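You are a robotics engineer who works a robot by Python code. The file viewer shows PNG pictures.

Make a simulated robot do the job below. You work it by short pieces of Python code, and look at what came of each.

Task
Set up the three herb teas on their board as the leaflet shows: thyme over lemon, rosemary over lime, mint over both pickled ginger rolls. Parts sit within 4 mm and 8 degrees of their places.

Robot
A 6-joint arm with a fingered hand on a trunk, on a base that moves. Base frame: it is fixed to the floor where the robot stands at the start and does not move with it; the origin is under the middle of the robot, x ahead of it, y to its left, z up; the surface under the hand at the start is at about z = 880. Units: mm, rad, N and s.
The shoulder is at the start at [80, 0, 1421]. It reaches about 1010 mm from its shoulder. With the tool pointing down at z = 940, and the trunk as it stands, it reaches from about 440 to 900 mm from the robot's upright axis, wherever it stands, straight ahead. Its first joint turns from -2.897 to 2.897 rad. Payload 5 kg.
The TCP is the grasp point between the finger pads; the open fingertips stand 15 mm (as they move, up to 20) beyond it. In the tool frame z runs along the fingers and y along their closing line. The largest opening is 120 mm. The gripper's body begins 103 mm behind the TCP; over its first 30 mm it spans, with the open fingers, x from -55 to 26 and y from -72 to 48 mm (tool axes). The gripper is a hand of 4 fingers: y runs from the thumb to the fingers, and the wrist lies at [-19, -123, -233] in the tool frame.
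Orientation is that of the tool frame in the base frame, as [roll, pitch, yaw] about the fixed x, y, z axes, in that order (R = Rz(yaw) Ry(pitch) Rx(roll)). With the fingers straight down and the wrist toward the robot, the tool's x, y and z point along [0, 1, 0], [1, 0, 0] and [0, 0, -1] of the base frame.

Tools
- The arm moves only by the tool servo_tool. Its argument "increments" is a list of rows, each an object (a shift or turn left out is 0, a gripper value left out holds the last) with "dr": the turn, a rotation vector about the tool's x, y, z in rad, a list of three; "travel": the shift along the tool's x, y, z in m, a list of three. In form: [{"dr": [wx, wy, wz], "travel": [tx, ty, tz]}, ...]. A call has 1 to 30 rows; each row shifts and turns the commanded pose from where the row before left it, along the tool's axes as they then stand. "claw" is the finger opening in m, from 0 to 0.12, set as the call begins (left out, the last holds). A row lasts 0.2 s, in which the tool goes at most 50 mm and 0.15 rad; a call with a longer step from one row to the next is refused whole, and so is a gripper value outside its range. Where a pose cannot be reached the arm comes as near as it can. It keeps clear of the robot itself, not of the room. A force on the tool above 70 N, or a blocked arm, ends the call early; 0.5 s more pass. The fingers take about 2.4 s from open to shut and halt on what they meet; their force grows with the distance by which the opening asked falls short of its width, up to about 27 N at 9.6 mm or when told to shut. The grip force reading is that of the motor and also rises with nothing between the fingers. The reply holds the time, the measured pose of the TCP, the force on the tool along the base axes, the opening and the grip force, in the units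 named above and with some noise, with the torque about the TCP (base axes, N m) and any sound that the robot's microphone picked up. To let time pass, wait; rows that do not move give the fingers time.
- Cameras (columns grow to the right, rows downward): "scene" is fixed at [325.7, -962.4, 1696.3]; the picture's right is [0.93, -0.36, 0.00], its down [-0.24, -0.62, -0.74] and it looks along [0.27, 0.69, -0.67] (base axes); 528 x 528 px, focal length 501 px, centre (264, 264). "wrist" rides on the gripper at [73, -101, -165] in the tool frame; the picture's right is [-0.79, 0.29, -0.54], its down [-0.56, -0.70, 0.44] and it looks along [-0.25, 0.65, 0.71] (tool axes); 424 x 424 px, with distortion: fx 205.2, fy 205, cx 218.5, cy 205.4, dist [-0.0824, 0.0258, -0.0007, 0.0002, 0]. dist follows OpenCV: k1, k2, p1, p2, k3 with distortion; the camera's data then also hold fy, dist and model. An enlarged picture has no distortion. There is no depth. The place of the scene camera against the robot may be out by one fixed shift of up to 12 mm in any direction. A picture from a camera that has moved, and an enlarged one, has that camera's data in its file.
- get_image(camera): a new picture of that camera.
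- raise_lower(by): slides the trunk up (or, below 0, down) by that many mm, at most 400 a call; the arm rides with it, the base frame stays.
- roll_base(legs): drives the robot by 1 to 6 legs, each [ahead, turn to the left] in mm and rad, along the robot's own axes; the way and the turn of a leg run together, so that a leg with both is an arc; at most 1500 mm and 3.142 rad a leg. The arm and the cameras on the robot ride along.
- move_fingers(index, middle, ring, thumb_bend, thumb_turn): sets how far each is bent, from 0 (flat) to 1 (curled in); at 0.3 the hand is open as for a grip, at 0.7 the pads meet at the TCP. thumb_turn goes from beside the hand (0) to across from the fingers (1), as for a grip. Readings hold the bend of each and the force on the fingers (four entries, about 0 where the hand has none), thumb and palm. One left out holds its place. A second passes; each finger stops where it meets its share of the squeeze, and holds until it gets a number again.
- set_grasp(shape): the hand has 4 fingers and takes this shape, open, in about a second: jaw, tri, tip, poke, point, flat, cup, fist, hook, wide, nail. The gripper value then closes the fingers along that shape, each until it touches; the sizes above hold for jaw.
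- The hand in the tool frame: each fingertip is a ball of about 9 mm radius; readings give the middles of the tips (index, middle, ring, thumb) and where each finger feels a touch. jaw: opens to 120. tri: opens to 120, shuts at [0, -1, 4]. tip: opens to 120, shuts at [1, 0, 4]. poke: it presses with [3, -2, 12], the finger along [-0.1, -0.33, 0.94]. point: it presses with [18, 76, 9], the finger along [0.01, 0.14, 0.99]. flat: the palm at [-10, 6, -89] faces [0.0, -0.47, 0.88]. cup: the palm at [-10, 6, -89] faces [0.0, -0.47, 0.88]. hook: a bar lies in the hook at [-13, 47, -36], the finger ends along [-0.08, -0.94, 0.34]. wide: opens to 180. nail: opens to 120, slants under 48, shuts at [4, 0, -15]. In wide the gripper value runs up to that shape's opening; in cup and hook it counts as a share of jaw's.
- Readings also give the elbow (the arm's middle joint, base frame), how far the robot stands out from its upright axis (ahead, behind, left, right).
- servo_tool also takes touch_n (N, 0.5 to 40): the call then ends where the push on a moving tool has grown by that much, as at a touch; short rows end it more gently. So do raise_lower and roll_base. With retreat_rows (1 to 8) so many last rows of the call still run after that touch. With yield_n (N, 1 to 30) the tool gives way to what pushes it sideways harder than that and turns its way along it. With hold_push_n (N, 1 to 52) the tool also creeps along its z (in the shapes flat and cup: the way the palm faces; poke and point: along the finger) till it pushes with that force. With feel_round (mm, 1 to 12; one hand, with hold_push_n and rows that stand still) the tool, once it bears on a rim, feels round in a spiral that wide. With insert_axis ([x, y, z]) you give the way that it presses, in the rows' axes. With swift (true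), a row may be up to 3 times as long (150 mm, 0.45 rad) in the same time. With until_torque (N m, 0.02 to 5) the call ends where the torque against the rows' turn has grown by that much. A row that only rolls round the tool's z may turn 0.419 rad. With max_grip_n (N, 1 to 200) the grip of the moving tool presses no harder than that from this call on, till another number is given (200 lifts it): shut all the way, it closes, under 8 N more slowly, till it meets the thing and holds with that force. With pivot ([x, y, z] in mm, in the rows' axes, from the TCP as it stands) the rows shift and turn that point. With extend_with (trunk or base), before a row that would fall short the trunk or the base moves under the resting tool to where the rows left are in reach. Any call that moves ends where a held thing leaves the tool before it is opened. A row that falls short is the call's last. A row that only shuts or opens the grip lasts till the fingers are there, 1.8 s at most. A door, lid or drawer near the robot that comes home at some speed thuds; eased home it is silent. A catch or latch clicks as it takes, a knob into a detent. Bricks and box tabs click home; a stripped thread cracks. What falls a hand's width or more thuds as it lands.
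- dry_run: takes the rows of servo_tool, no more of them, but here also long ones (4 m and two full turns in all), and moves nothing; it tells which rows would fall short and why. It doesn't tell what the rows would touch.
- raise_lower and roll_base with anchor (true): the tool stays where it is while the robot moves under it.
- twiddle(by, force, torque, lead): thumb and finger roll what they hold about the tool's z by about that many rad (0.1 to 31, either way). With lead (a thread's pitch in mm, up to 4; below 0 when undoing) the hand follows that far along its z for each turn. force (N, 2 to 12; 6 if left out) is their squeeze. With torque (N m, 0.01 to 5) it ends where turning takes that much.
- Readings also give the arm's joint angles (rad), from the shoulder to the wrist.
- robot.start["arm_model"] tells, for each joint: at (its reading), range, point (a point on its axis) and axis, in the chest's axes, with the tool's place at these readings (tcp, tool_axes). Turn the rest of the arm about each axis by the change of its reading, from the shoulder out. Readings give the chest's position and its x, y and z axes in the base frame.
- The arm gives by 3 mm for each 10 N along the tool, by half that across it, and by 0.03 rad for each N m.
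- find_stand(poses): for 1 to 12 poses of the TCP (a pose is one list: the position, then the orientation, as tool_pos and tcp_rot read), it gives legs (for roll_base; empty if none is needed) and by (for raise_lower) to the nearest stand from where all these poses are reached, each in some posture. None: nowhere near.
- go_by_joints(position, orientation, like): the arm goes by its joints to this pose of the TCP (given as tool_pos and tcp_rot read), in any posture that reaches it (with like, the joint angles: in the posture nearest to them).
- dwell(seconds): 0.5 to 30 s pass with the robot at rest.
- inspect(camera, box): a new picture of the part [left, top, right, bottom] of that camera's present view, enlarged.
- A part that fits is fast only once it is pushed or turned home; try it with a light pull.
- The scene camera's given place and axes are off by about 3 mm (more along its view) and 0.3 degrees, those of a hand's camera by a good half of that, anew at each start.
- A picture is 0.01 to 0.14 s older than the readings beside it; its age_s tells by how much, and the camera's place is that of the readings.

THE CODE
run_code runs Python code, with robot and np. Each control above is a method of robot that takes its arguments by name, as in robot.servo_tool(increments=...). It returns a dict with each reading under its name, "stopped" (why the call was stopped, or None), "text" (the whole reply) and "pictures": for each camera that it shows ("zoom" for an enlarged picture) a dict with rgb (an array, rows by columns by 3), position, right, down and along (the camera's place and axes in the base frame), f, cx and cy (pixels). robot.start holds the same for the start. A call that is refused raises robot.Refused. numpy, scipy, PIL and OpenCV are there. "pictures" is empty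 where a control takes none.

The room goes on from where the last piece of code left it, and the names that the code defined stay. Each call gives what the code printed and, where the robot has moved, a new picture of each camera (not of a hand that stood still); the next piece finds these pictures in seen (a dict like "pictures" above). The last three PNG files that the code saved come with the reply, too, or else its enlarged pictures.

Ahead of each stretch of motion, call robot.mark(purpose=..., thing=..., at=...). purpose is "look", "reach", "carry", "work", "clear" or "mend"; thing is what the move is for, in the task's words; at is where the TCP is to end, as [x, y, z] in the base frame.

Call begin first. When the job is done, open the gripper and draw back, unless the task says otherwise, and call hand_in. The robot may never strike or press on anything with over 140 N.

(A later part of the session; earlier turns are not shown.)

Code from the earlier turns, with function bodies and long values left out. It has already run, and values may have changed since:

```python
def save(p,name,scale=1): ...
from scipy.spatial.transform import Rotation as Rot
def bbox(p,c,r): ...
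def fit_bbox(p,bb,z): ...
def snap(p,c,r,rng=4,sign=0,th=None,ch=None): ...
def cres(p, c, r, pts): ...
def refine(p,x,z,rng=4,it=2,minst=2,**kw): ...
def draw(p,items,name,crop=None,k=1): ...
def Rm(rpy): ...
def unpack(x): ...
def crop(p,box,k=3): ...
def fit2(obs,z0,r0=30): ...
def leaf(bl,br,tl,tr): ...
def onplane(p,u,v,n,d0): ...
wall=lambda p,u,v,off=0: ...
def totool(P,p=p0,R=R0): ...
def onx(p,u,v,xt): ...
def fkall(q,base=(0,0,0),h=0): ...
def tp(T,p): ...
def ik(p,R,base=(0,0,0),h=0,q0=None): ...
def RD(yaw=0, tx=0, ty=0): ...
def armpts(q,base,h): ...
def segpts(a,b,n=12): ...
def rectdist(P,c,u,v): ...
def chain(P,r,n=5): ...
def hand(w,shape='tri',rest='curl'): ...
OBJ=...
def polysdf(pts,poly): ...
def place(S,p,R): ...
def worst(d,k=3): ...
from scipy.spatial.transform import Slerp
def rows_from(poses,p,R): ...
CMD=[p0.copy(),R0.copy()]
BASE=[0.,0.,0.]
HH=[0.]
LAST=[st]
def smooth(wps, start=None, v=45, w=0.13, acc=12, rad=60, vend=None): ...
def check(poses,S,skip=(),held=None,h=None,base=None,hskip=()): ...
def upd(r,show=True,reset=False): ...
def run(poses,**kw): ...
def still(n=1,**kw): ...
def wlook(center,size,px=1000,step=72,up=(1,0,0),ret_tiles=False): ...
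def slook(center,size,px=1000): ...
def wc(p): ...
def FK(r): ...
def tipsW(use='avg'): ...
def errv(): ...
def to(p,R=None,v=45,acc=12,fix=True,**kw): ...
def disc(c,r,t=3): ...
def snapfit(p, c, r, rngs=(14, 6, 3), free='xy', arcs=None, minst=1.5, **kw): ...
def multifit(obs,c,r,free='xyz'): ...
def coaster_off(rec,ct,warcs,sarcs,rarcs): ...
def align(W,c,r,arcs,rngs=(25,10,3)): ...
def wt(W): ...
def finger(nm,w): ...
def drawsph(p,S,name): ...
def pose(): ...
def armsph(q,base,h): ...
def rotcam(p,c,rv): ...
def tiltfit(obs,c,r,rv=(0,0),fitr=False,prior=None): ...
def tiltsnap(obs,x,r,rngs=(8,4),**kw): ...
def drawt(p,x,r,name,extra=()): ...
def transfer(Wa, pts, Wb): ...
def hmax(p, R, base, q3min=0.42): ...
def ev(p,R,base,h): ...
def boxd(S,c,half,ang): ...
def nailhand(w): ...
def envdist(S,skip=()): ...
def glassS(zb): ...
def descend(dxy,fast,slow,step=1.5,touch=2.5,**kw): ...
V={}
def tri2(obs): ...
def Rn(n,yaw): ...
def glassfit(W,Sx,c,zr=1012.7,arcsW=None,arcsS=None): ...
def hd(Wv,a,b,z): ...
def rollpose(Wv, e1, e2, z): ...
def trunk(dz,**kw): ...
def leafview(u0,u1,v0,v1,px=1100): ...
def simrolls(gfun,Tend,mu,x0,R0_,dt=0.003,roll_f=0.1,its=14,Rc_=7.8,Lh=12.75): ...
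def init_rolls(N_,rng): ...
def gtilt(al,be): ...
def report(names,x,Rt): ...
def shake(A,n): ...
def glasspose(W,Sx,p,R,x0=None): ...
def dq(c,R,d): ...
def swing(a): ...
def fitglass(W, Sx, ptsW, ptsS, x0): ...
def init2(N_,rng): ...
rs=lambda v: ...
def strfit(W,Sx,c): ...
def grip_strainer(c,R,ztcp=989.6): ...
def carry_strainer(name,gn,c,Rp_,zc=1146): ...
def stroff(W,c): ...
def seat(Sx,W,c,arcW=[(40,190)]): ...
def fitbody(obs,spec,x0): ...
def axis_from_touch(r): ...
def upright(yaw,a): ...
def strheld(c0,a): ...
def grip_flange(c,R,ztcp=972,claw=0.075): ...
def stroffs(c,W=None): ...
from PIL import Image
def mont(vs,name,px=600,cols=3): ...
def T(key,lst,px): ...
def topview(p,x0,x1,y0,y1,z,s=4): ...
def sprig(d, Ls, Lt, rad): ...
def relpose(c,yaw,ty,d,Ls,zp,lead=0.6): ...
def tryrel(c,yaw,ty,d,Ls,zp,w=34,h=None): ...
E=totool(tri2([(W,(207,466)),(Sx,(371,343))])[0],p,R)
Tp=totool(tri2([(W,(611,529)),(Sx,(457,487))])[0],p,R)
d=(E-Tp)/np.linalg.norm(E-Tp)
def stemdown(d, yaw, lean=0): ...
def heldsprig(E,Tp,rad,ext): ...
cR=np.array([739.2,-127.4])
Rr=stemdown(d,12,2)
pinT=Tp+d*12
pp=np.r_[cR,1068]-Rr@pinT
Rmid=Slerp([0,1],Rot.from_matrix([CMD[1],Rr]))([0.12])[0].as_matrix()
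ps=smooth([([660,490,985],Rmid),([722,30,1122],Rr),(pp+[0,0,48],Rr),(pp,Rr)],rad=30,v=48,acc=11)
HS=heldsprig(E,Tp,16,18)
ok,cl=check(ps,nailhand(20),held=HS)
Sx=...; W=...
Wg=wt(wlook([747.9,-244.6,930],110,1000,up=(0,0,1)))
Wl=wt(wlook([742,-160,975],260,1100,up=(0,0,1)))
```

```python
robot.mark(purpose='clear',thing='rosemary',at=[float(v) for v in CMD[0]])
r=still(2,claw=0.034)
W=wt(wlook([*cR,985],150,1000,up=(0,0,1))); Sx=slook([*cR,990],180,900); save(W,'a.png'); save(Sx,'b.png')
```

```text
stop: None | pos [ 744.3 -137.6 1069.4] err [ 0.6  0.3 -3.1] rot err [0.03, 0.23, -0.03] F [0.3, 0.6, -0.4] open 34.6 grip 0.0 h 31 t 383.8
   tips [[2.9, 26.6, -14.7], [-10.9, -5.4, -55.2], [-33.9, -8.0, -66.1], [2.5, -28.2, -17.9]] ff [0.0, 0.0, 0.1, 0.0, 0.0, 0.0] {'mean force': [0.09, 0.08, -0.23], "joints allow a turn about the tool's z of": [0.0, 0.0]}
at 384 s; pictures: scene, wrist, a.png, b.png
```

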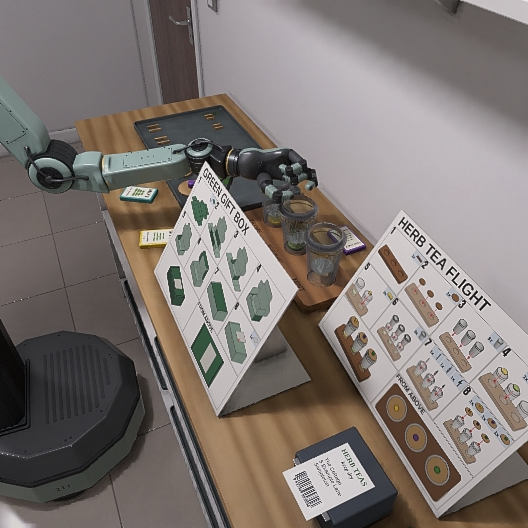

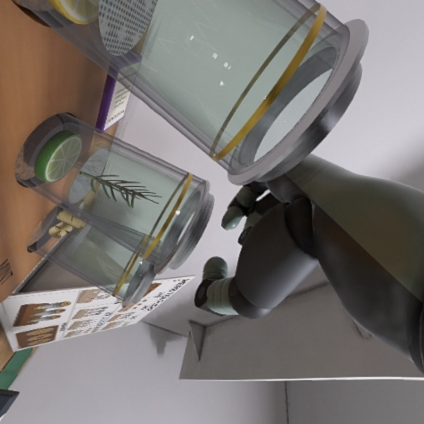

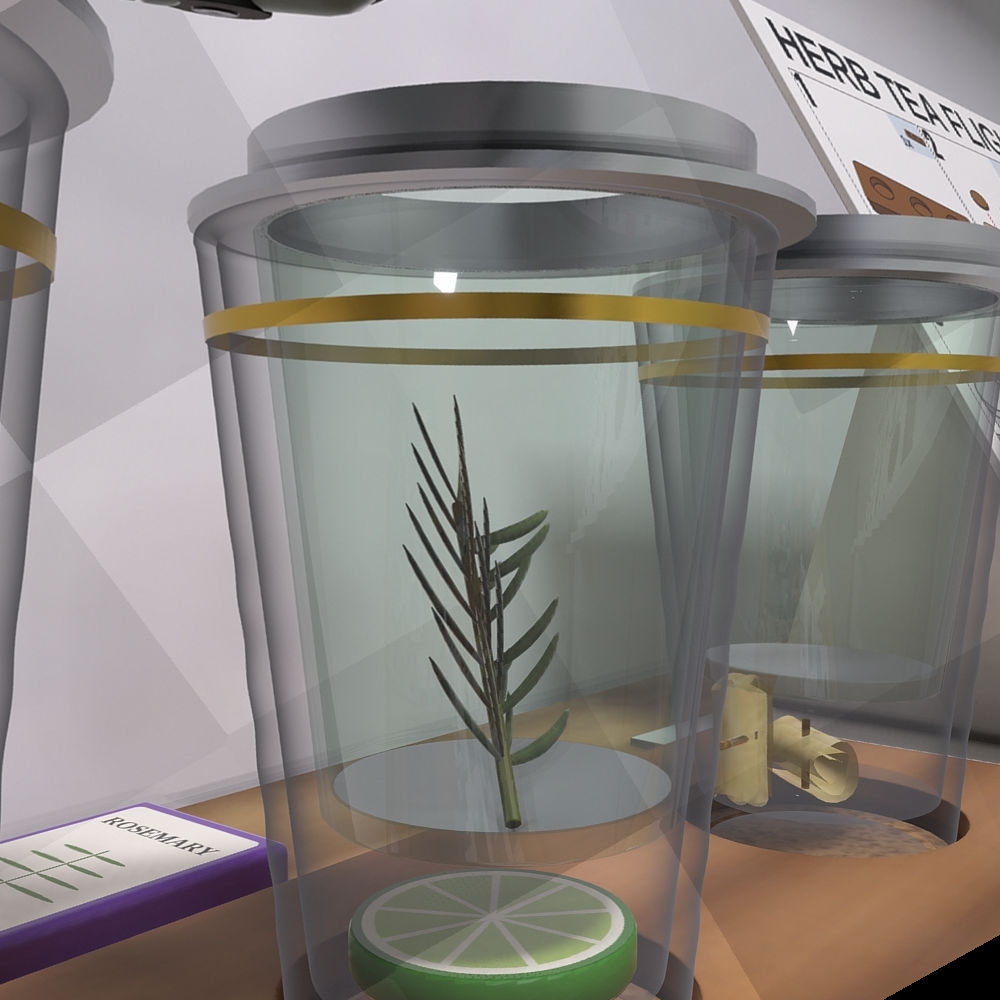

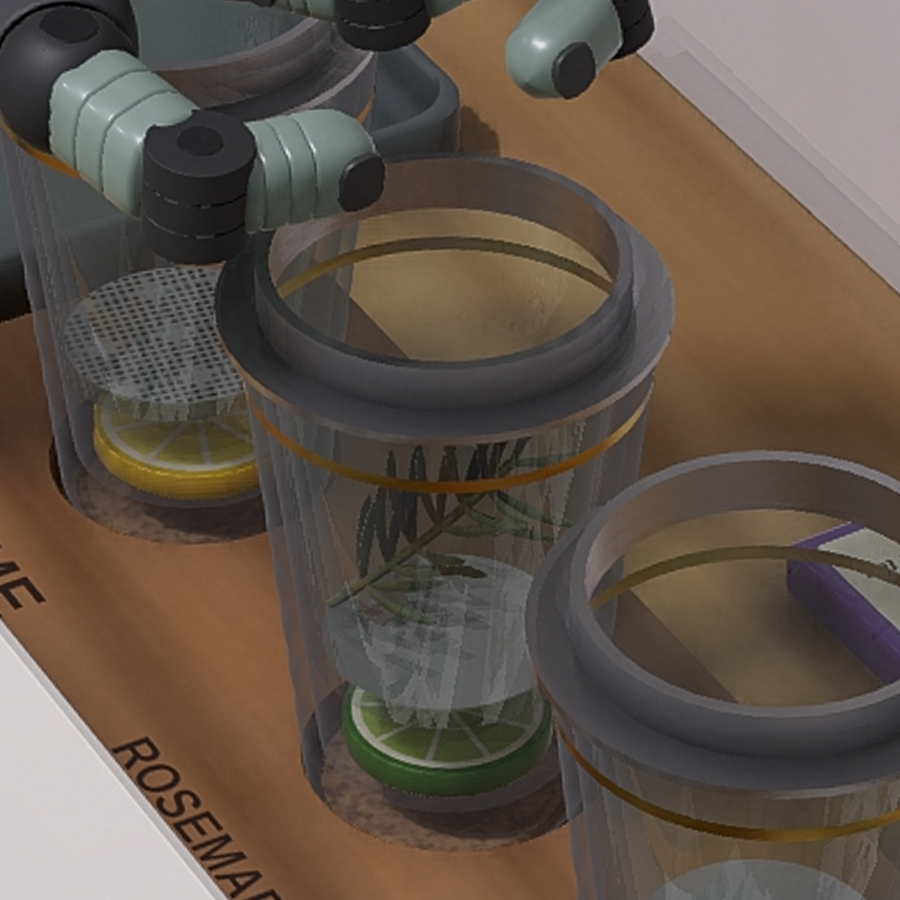

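```python
e_,er=tri2([(W,(513,825)),(Sx,(331,603))]); t_,tr=tri2([(W,(458,505)),(Sx,(520,465))])
print(e_,er,'r',np.hypot(*(e_[:2]-[738.4,-127.3])),t_,tr,np.linalg.norm(t_-e_),np.degrees(np.arccos((t_-e_)[2]/np.linalg.norm(t_-e_))))
fl=snapfit(W,[738.4,-127.3,944.5],25.5,rngs=(14,6,3),free='xyz'); print(fl[::2])
# mint search
mE=np.array([698.5,225.6]); mT=np.array([666,268.5]); u=(mT-mE)/np.linalg.norm(mT-mE); print('heading stem->tip',np.degrees(np.arctan2(u[1],u[0])))
Image.fromarray(topview(V['mint'][4],640,720,210,290,891,10)).save('a.png')
for yaw,tys in ((37,(0,-20,-35,-50)),(-143,(0,15))):
    for ty in tys:
        R_=RD(yaw,0,ty); pp=np.array([681,248,897])-R_@[4,0,-15]
        q,e=ik(pp,R_,BASE,HH[0],[0,0.7,0,1.2,-0.2,-1.3,0.3]); S_=place(nailhand(44),pp,R_); dd=envdist(np.vstack([armsph(q,BASE,HH[0]),S_]))
        print(yaw,ty,round(e,1),q.round(2).tolist(),worst(dd,3))
for ty in (30,45,60):
    for yaw in (-110,-90,-70,-50,-30,-10):
        print(ty,yaw,tryrel((747.3,-245),yaw,ty,[-1,0,0],30,1060))
```

```text
[ 721.1 -108.6  943.9] 0.1 r 25.443831832067 [ 753.3 -130.7  983.9] 0.1 55.926516011795165 44.228392362645465
(array([ 739.8, -126.5,  942.8,   25.5]), (160, 180, 0.32))
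heading stem->tip 127.14668669802178
37 0 0.0 [0.06, 0.36, 0.0, 1.42, 0.43, -1.29, -0.75] [('lp', 14.9), ('lg', 41.5), ('ly', 95.8)]
37 -20 0.0 [-0.06, 0.24, 0.0, 1.58, 0.14, -1.1, -0.75] [('lp', 13.8), ('lg', 42.2), ('ly', 85.0)]
37 -35 0.0 [-0.16, 0.16, 0.0, 1.62, -0.13, -0.93, -0.69] [('lp', 12.1), ('lg', 42.8), ('ly', 67.0)]
37 -50 0.0 [-0.25, 0.1, 0.0, 1.59, -0.48, -0.75, -0.54] [('lp', 9.1), ('ly', 37.4), ('lg', 43.4)]
-143 0 19.4 [-0.23, 1.03, 0.0, 0.21, -0.27, -1.78, 2.71] [('lp', 17.7), ('lg', 54.0), ('ly', 54.4)]
-143 15 9.2 [-0.3, 1.0, 0.0, 0.21, -0.43, -1.73, 2.9] [('lp', 16.8), ('ly', 45.6), ('lg', 54.8)]
30 -110 [0.94, -0.63, -1.26, 1.68][('I3', 14.3), ('gift', 23.1)]
30 -90 [1.12, -0.36, -1.14, 1.25][('I3', 14.3), ('gift', 19.4)]
30 -70 [1.15, -0.01, -1.07, 0.78][('I3', 14.3), ('I2', 24.3)]
30 -50 [1.02, 0.34, -1.08, 0.3][('I3', 14.3), ('G3', 26.2)]
30 -30 [0.69, 0.63, -1.12, -0.18][('I3', 14.3), ('G3', 26.2)]
30 -10 X
45 -110 [1.13, -0.66, -1.07, 1.83][('gift', -7.5), ('I3', 4.5)]
45 -90 [1.25, -0.26, -0.92, 1.33][('gift', -0.4), ('I3', 4.5)]
45 -70 [1.2, 0.22, -0.89, 0.77][('gift', -4.8), ('I3', 4.5)]
45 -50 [0.97, 0.65, -0.98, 0.22][('gift', -9.1), ('I3', 4.5)]
45 -30 X
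45 -10 X
60 -110 [1.19, -0.78, -0.83, 2.09][('gift', -30.3), ('I3', -6.4)]
60 -90 [1.27, -0.18, -0.64, 1.43][('gift', -40.8), ('I3', -6.4)]
60 -70 [1.17, 0.54, -0.68, 0.65][('gift', -42.4), ('I3', -6.4)]
60 -50 [0.83, 1.01, -0.89, 0.05][('gift', -37.3), ('I3', -6.5)]
60 -30 X
60 -10 X
at 384 s; pictures: a.png
```

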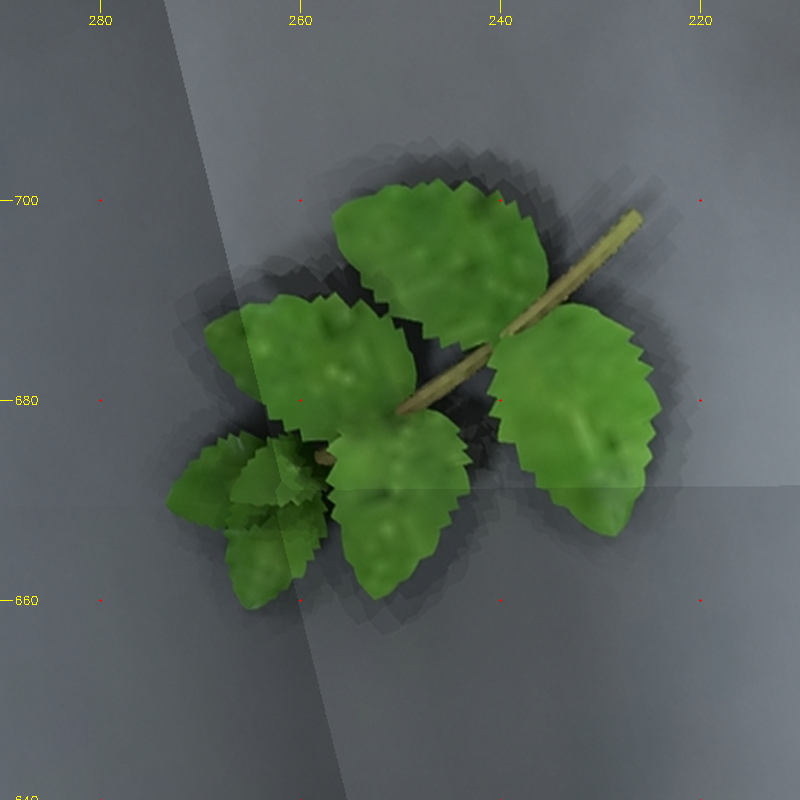

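```python
c3=np.array([747.3,-245.0])
print('camera side down')
for h in (31,100):
  for ty in (-45,-60,-70):
    for yaw in (-30,-20,-10,0,10):
        s=tryrel(c3,yaw,ty,[1,0,0],30,1056,h=h)
        if s!='X': print(h,ty,yaw,s)
print('ring side down')
for h in (31,100,135):
  for ty in (35,45):
    for yaw in (-130,-110,-90,-70):
        s=tryrel(c3,yaw,ty,[-1,0,0],30,1066,h=h)
        if s!='X': print(h,ty,yaw,s)
for h in (0,-30,-60):
    R_=RD(-143); pp=np.array([681,248,897])-R_@[4,0,-15]
    q,e=ik(pp,R_,BASE,h,[0,0.7,0,1.2,-0.2,-1.3,2.3]); print(h,round(e,1),q.round(2).tolist(),worst(envdist(np.vstack([armsph(q,BASE,h),place(nailhand(44),pp,R_)])),3))
```

```text
camera side down
31 -45 -30 [0.8, -0.79, -1.09, -0.01][('I3', 11.7), ('G3', 23.4)]
31 -45 -20 [0.98, -0.64, -1.02, -0.25][('I3', 11.7), ('gift', 15.1)]
31 -45 -10 [1.09, -0.45, -0.96, -0.49][('gift', 8.5), ('I3', 11.7)]
31 -45 0 [1.15, -0.24, -0.92, -0.76][('gift', 11.6), ('I3', 11.7)]
31 -45 10 [1.18, -0.0, -0.9, -1.03][('I3', 11.7), ('gift', 17.9)]
31 -60 -30 [0.58, -1.13, -1.05, 0.15][('I1', 8.7), ('I3', 10.5)]
31 -60 -20 [0.88, -0.97, -0.95, -0.12][('I1', 9.7), ('I3', 10.5)]
31 -60 -10 [1.06, -0.79, -0.84, -0.37][('gift', -1.5), ('I3', 10.5)]
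31 -60 0 [1.18, -0.54, -0.75, -0.66][('gift', -18.5), ('I3', 10.5)]
31 -60 10 [1.24, -0.23, -0.69, -1.0][('gift', -15.6), ('I3', 10.5)]
31 -70 -20 [0.77, -1.23, -0.93, 0.01][('I1', -20.1), ('G1', -11.8)]
31 -70 -10 [1.0, -1.06, -0.78, -0.23][('I1', 6.8), ('gift', 9.5)]
31 -70 0 [1.15, -0.81, -0.63, -0.52][('gift', -16.4), ('I3', 9.7)]
31 -70 10 [1.23, -0.44, -0.53, -0.9][('gift', -41.3), ('I3', 9.7)]
100 -45 -30 [0.51, -0.91, -0.92, 0.21][('I3', 11.7), ('G3', 23.4)]
100 -45 -20 [0.77, -0.73, -0.86, -0.09][('I3', 11.7), ('G3', 23.4)]
100 -45 -10 [0.91, -0.53, -0.79, -0.38][('I3', 11.7), ('G3', 23.4)]
100 -45 0 [0.99, -0.28, -0.73, -0.69][('I3', 11.7), ('G3', 23.4)]
100 -45 10 [1.02, -0.0, -0.72, -1.02][('I3', 11.7), ('G3', 23.4)]
100 -60 -20 [0.59, -1.15, -0.83, 0.16][('I1', 9.7), ('I3', 10.5)]
100 -60 -10 [0.84, -0.95, -0.7, -0.14][('I3', 10.5), ('gift', 13.0)]
100 -60 0 [0.98, -0.68, -0.58, -0.48][('gift', -2.9), ('I3', 10.5)]
100 -60 10 [1.06, -0.3, -0.5, -0.91][('gift', -4.1), ('I3', 10.5)]
100 -70 -10 [0.73, -1.3, -0.69, 0.09][('I1', 6.8), ('I3', 9.7)]
100 -70 0 [0.92, -1.08, -0.51, -0.2][('gift', -13.6), ('I3', 9.7)]
100 -70 10 [1.03, -0.68, -0.35, -0.65][('gift', -33.2), ('I3', 9.7)]
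ring side down
31 35 -130 [0.65, -0.82, -1.35, 2.16][('I3', 17.8), ('G3', 28.9)]
31 35 -110 [1.03, -0.63, -1.22, 1.72][('gift', 16.0), ('I3', 17.8)]
31 35 -90 [1.19, -0.32, -1.09, 1.27][('gift', 17.4), ('I3', 17.8)]
31 35 -70 [1.18, 0.06, -1.03, 0.78][('I3', 17.7), ('I2', 28.8)]
31 45 -130 [0.82, -0.9, -1.28, 2.26][('I3', 10.0), ('G3', 20.5)]
31 45 -110 [1.15, -0.65, -1.09, 1.82][('gift', -3.5), ('I3', 10.0)]
31 45 -90 [1.26, -0.26, -0.93, 1.33][('gift', 4.0), ('I3', 9.9)]
31 45 -70 [1.21, 0.22, -0.9, 0.77][('gift', 0.6), ('I3', 9.9)]
100 35 -110 [0.85, -0.68, -1.06, 1.85][('I3', 17.8), ('G3', 28.9)]
100 35 -90 [1.03, -0.36, -0.91, 1.34][('I3', 17.8), ('G3', 28.9)]
100 35 -70 [1.02, 0.07, -0.85, 0.77][('I3', 17.7), ('I2', 28.8)]
100 45 -130 [0.51, -0.98, -1.12, 2.48][('I3', 10.0), ('G3', 20.5)]
100 45 -110 [0.96, -0.73, -0.94, 1.97][('I3', 10.0), ('gift', 14.9)]
100 45 -90 [1.09, -0.31, -0.75, 1.4][('I3', 9.9), ('gift', 14.7)]
100 45 -70 [1.04, 0.27, -0.72, 0.71][('gift', 0.6), ('I3', 9.9)]
135 35 -110 [0.71, -0.73, -0.97, 1.94][('I3', 17.8), ('G3', 28.9)]
135 35 -90 [0.92, -0.4, -0.82, 1.39][('I3', 17.8), ('G3', 28.9)]
135 35 -70 [0.91, 0.08, -0.74, 0.76][('I3', 17.7), ('I2', 28.8)]
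135 45 -110 [0.83, -0.8, -0.85, 2.07][('I3', 10.0), ('G3', 20.5)]
135 45 -90 [0.98, -0.35, -0.65, 1.45][('I3', 9.9), ('gift', 18.4)]
135 45 -70 [0.92, 0.31, -0.61, 0.66][('gift', 0.6), ('I3', 9.9)]
0 9.6 [-0.23, 1.06, 0.0, 0.21, -0.27, -1.84, 2.7] [('lp', 17.7), ('lg', 54.0), ('ly', 54.4)]
-30 1.0 [-0.23, 1.1, 0.0, 0.21, -0.28, -1.89, 2.69] [('lp', 17.7), ('lg', 54.0), ('ly', 54.4)]
-60 5.8 [-0.23, 1.08, 0.0, 0.34, -0.29, -2.01, 2.66] [('lp', 17.7), ('lg', 54.0), ('ly', 54.4)]
at 384 s; pictures: none, as the robot has not moved
```

```python
RM=RD(32); pm=np.array([678.7,249.9]); tg=np.r_[pm,0]-RM@[3,0,0]
p=CMD[0].copy()
Rh=Slerp([0,1],Rot.from_matrix([CMD[1],RM]))([0.8])[0].as_matrix()
ps=smooth([(p+[0,0,40],CMD[1]),([715,120,1085],Rh),([tg[0],tg[1]-5,960],RM),([tg[0],tg[1],915],RM)],rad=30,v=48,acc=11)
ok,cl=check(ps,nailhand(46))
if ok and cl>4:
    robot.mark(purpose='reach',thing='mint',at=[float(tg[0]),float(tg[1]),881.0])
    r=run(ps,claw=0.047)
    W=wt(wlook([680,248,890],130,1000)); Sx=slook([680,248,890],150,900); V['mint']+=[W,Sx]
    Image.fromarray(topview(W,630,730,200,300,890,9)).save('a.png'); save(Sx,'b.png')
    print(tipsW())
```

```text
rows 20 ikerr 0.0 q3min 1.39 q5max 1.62 dq 0.22 [('I1', 16.9), ('G1', 27.1), ('lp', 29.4), ('I2', 31.0)]
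stop: None | pos [678.4 245.6 913.9] err [-1.9 -1.8 -1.1] rot err [-0.07, 0.33, -0.13] F [0.2, -0.5, -0.7] open 47.2 grip 0.1 h 31 t 388.3
   tips [[2.3, 31.9, -13.9], [-10.9, -5.4, -55.2], [-33.9, -8.0, -66.1], [3.1, -34.2, -17.2]] ff [0.0, 0.0, 0.1, 0.1, 0.0, 0.0] {"joints allow a turn about the tool's z of": [2.793, -1.571]}
[[704.4 264.4 927.6]
 [679.9 233.6 969.1]
 [689.9 212.7 980. ]
 [647.8 230.2 931.3]]
at 388 s; pictures: scene, wrist, a.png, b.png
```

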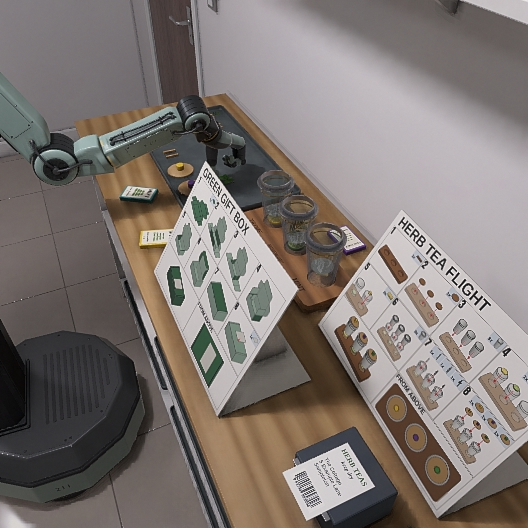

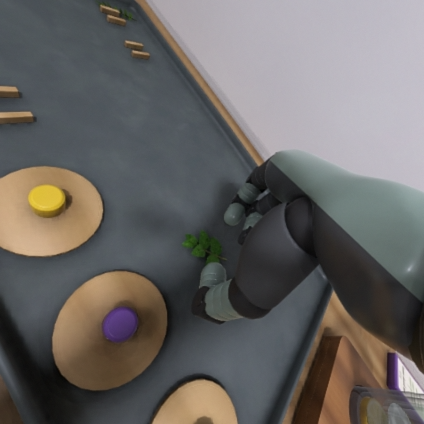

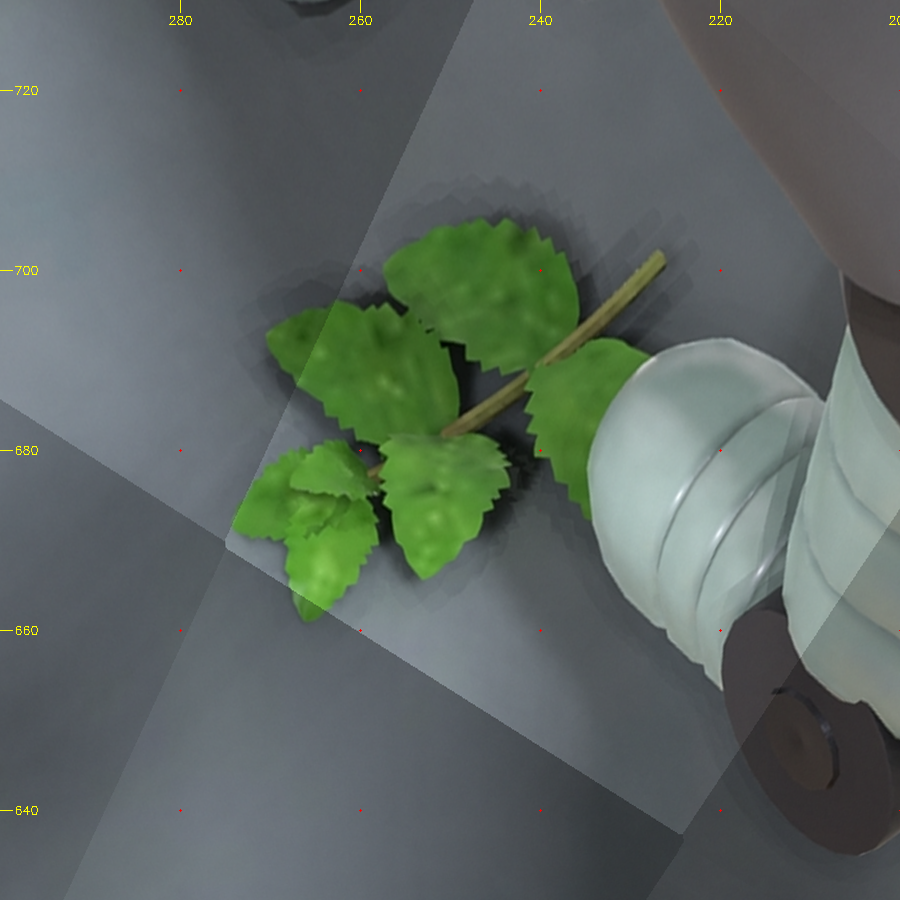

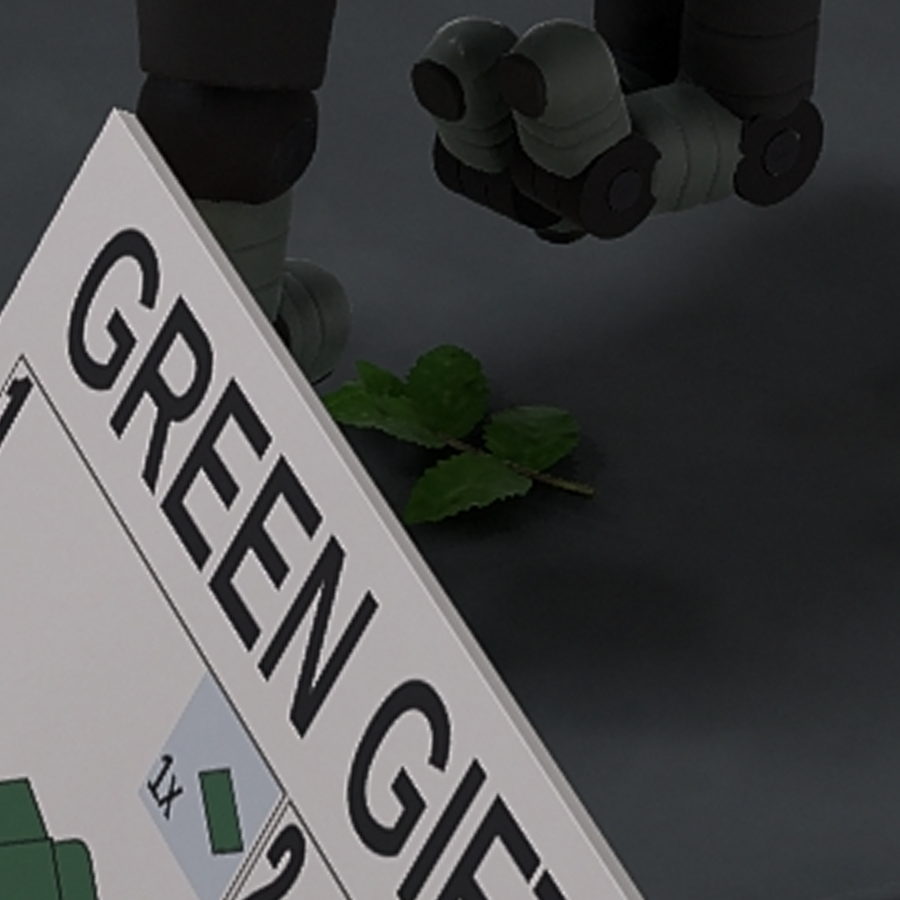

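```python
pm=np.array([679.5,250.6])
def nail_down(pm,zfast=891,gain=0.8):
    tw=tipsW(); d=pm-(tw[0,:2]+tw[3,:2])/2; p0=CMD[0].copy(); dz=LAST[0]['tool_pos'][2]-zfast
    r=run(smooth([(p0+np.r_[d*gain,-dz],CMD[1])],v=12,acc=7,vend=4))
    if r['stopped']: return r
    tw=tipsW(); d=pm-(tw[0,:2]+tw[3,:2])/2; print('d',d)
    return descend(d*0.6 if np.abs(d).max()>1.3 else [0,0],5,10.5,step=1.5,touch=3)
r=nail_down(pm)
print(tipsW())
if r['stopped'] and r['tool_pos'][2]<883.5:
    r=robot.servo_tool(increments=[{'travel':[0,0,0]}]*2,claw=0.0,max_grip_n=5,hold_push_n=3); upd(r,reset=True)
W=wt(wlook([680,250,892],130,1000)); Sx=slook([680,250,895],150,900); save(W,'a.png'); save(Sx,'b.png')
```

```text
stop: None | pos [682.  249.5 890.2] err [-1.  -0.5 -1.9] rot err [-0.07, 0.33, -0.13] F [-0.5, -1.1, 0.5] open 47.2 grip 0.1 h 31 t 389.3
   tips [[2.3, 31.9, -13.9], [-10.9, -5.4, -55.2], [-33.9, -8.0, -66.1], [3.1, -34.2, -17.2]] ff [0.0, 0.0, 0.0, 0.1, 0.0, 0.0] {"joints allow a turn about the tool's z of": [2.618, -1.396]}
d [-0.2 -0.6]
stop: stopped in row 6: the force on the tool changed by as much as was asked; the commanded pose now lies on the row's line, as far along as the tool got | pos [681.9 250.1 880.8] err [0. 0. 0.] rot err [0.0, 0.0, 0.0] F [0.6, -0.2, 0.9] open 47.8 grip 0.1 h 31 t 391.1
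   tips [[3.5, 31.2, -15.3], [-10.9, -5.4, -55.2], [-33.9, -8.0, -66.1], [3.1, -34.2, -17.2]] ff [0.6, 0.0, 0.0, 0.0, 0.0, 0.1] {'touch': [[6.6, 27.2, -4.6], None, None, None], "joints allow a turn about the tool's z of": [2.618, -1.396], 'stopped in row 6': "the force on the tool changed by as much as was asked; the commanded pose now lies on the row's line, as far along as the tool got"}
[[706.6 269.6 896. ]
 [683.3 238.  936. ]
 [693.3 217.1 946.9]
 [651.3 234.7 898.2]]
stop: None | pos [682.2 249.5 880.7] err [0. 0. 0.] rot err [0.0, 0.0, 0.0] F [-0.1, 0.3, 2.8] open 20.8 grip 5.0 h 31 t 393.6
   tips [[5.1, 17.1, -15.3], [-11.9, -4.7, -67.7], [-33.0, -6.5, -75.4], [2.4, -22.5, -16.3]] ff [6.9, 0.1, 0.0, 0.1, 4.6, 0.0] {'mean force': [-0.09, -0.2, 2.96], 'touch': [[7.3, 11.7, -11.5], None, None, [7.5, -17.1, -14.9]], "joints allow a turn about the tool's z of": [2.618, -1.396]}
at 394 s; pictures: scene, wrist, a.png, b.png
```

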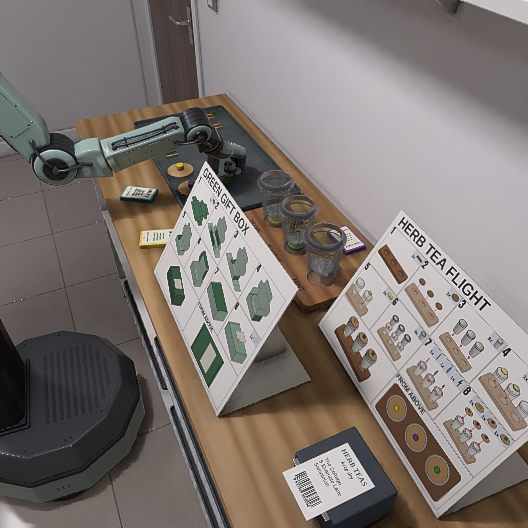

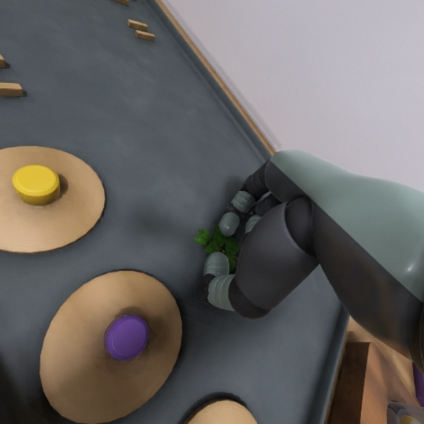

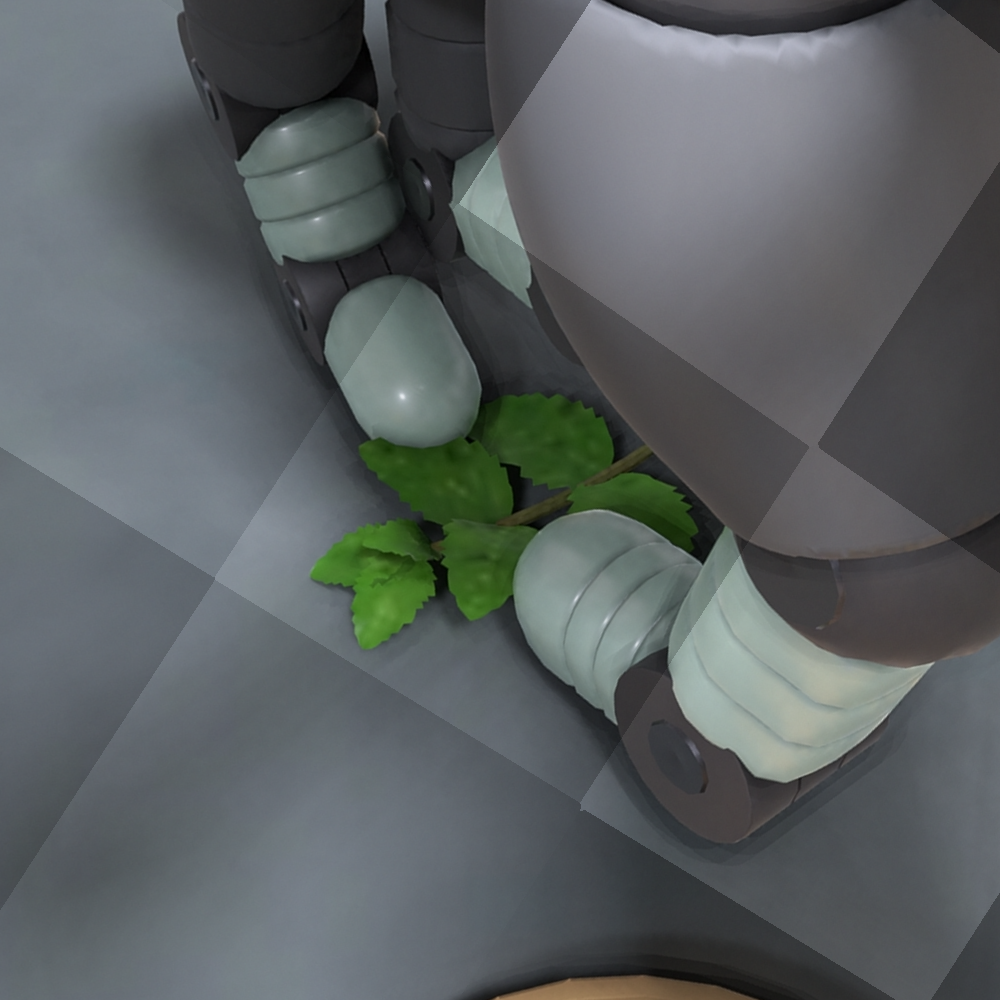

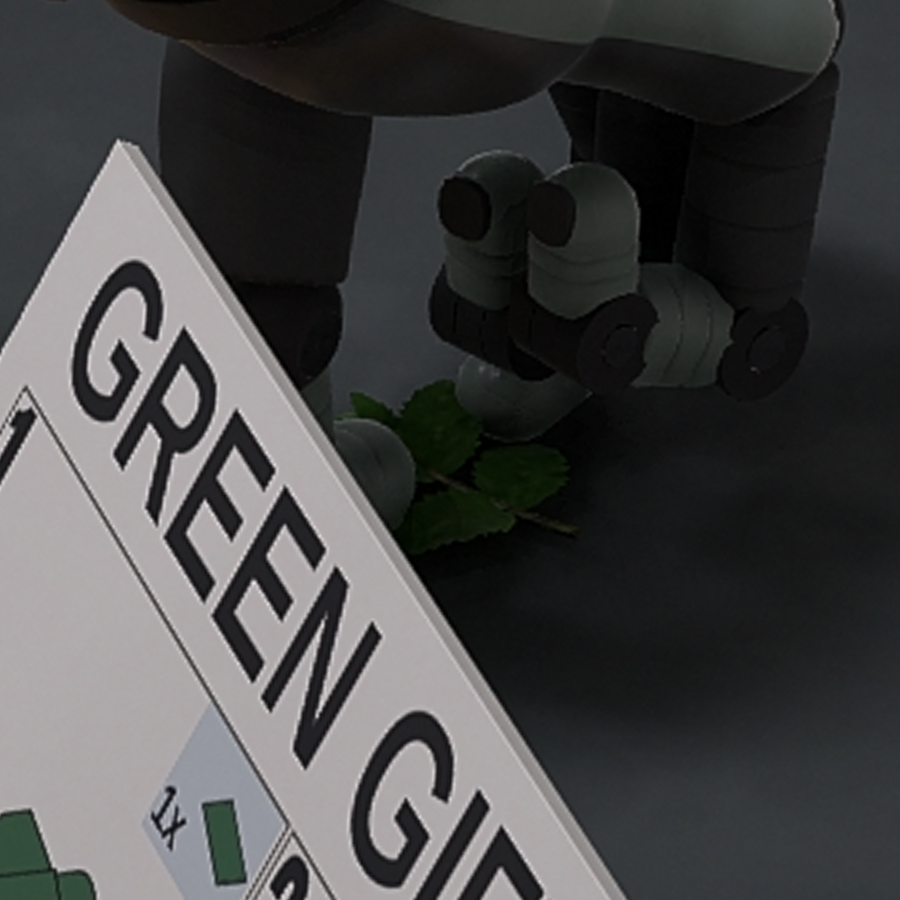

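```python
robot.mark(purpose='carry',thing='mint',at=[747.0,-245.0,1060.0])
p0=CMD[0].copy()
r=run([(p0+[0,0,z],CMD[1]) for z in (4,11,19,27)])
p=np.array(r['tool_pos']); R=Rm(r['tcp_rot'])
W=wt(wlook(p+R@[0,0,-10],130,1000)); Sx=slook(p+R@[0,0,-10],150,900); save(W,'a.png'); save(Sx,'b.png')
```

```text
stop: None | pos [680.9 248.4 906. ] err [-1.3 -1.1 -1.7] rot err [-0.1, -0.06, 0.0] F [-0.2, 0.4, -0.3] open 21.1 grip 2.8 h 31 t 394.8
   tips [[4.3, 16.0, -14.1], [-10.5, -3.1, -63.8], [-33.0, -7.0, -73.6], [2.6, -24.3, -16.5]] ff [3.0, 0.0, 0.0, 0.0, 2.7, 0.1] {'touch': [[6.2, 10.1, -11.1], None, None, [5.6, -16.7, -14.7]], "joints allow a turn about the tool's z of": [2.793, -1.396]}
at 395 s; pictures: scene, wrist, a.png, b.png
```

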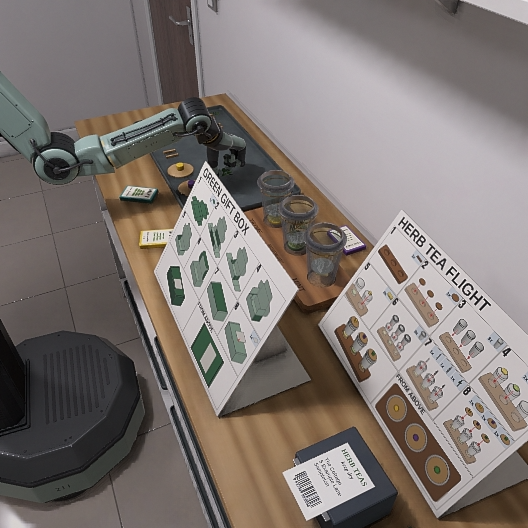

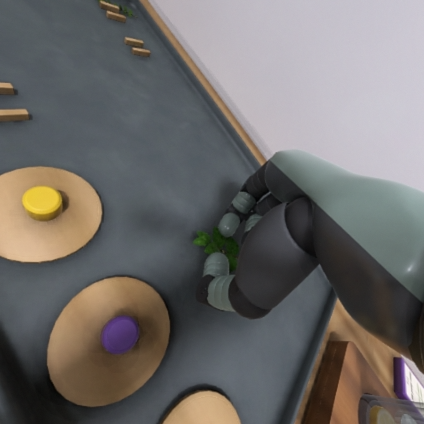

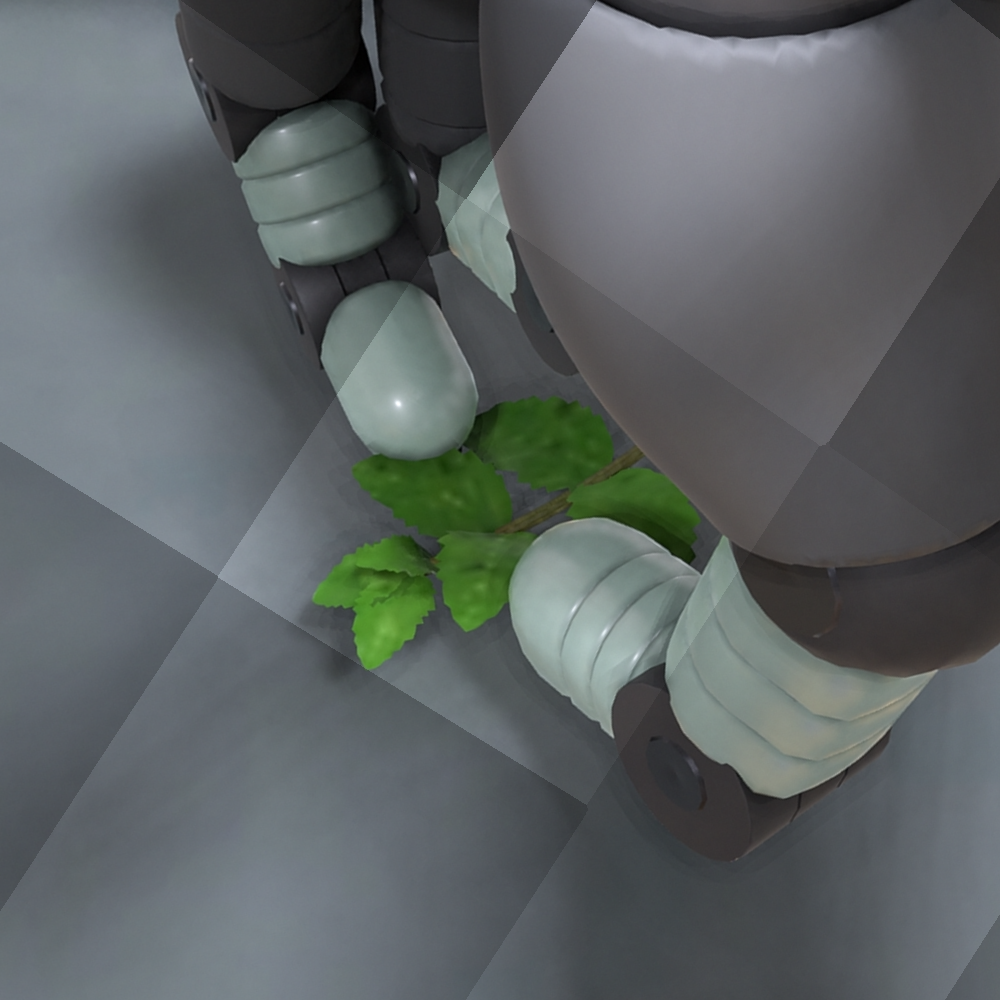

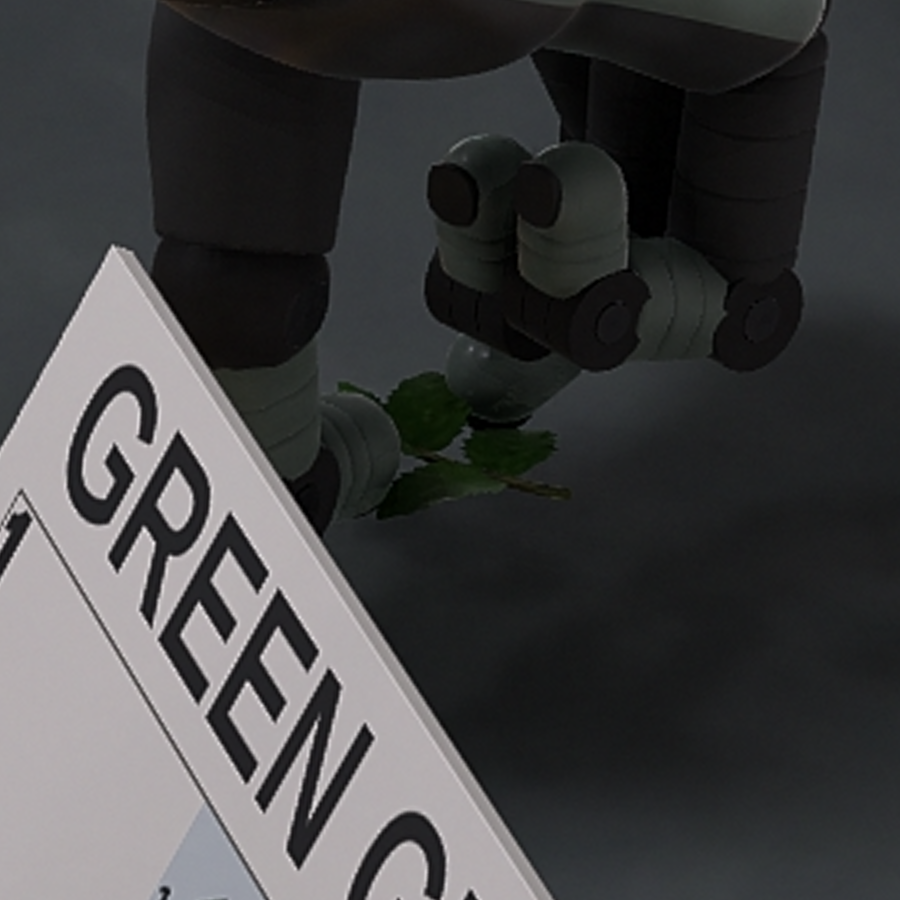

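```python
W0=W
r=upd(robot.dwell(seconds=0.8))
p=np.array(r['tool_pos']); R=Rm(r['tcp_rot'])
W=wt(wlook(p+R@[0,0,-10],130,1000)); Sx=slook(p+R@[0,0,-10],150,900); save(W,'a.png'); save(Sx,'b.png')
```

```text
stop: None | pos [681.  248.4 905.9] err [-1.2 -1.1 -1.8] rot err [-0.1, -0.06, 0.0] F [0.4, -0.1, -0.3] open 21.1 grip 2.7 h 31 t 395.6
   tips [[4.3, 16.0, -14.1], [-10.5, -3.1, -63.8], [-33.0, -7.0, -73.6], [2.6, -24.3, -16.5]] ff [2.9, 0.1, 0.0, 0.0, 2.8, 0.1] {'mean force': [-0.05, 0.22, 0.09], 'touch': [[6.1, 9.6, -11.2], None, None, [6.0, -16.9, -14.8]]}
at 396 s; pictures: scene, wrist, a.png, b.png
```

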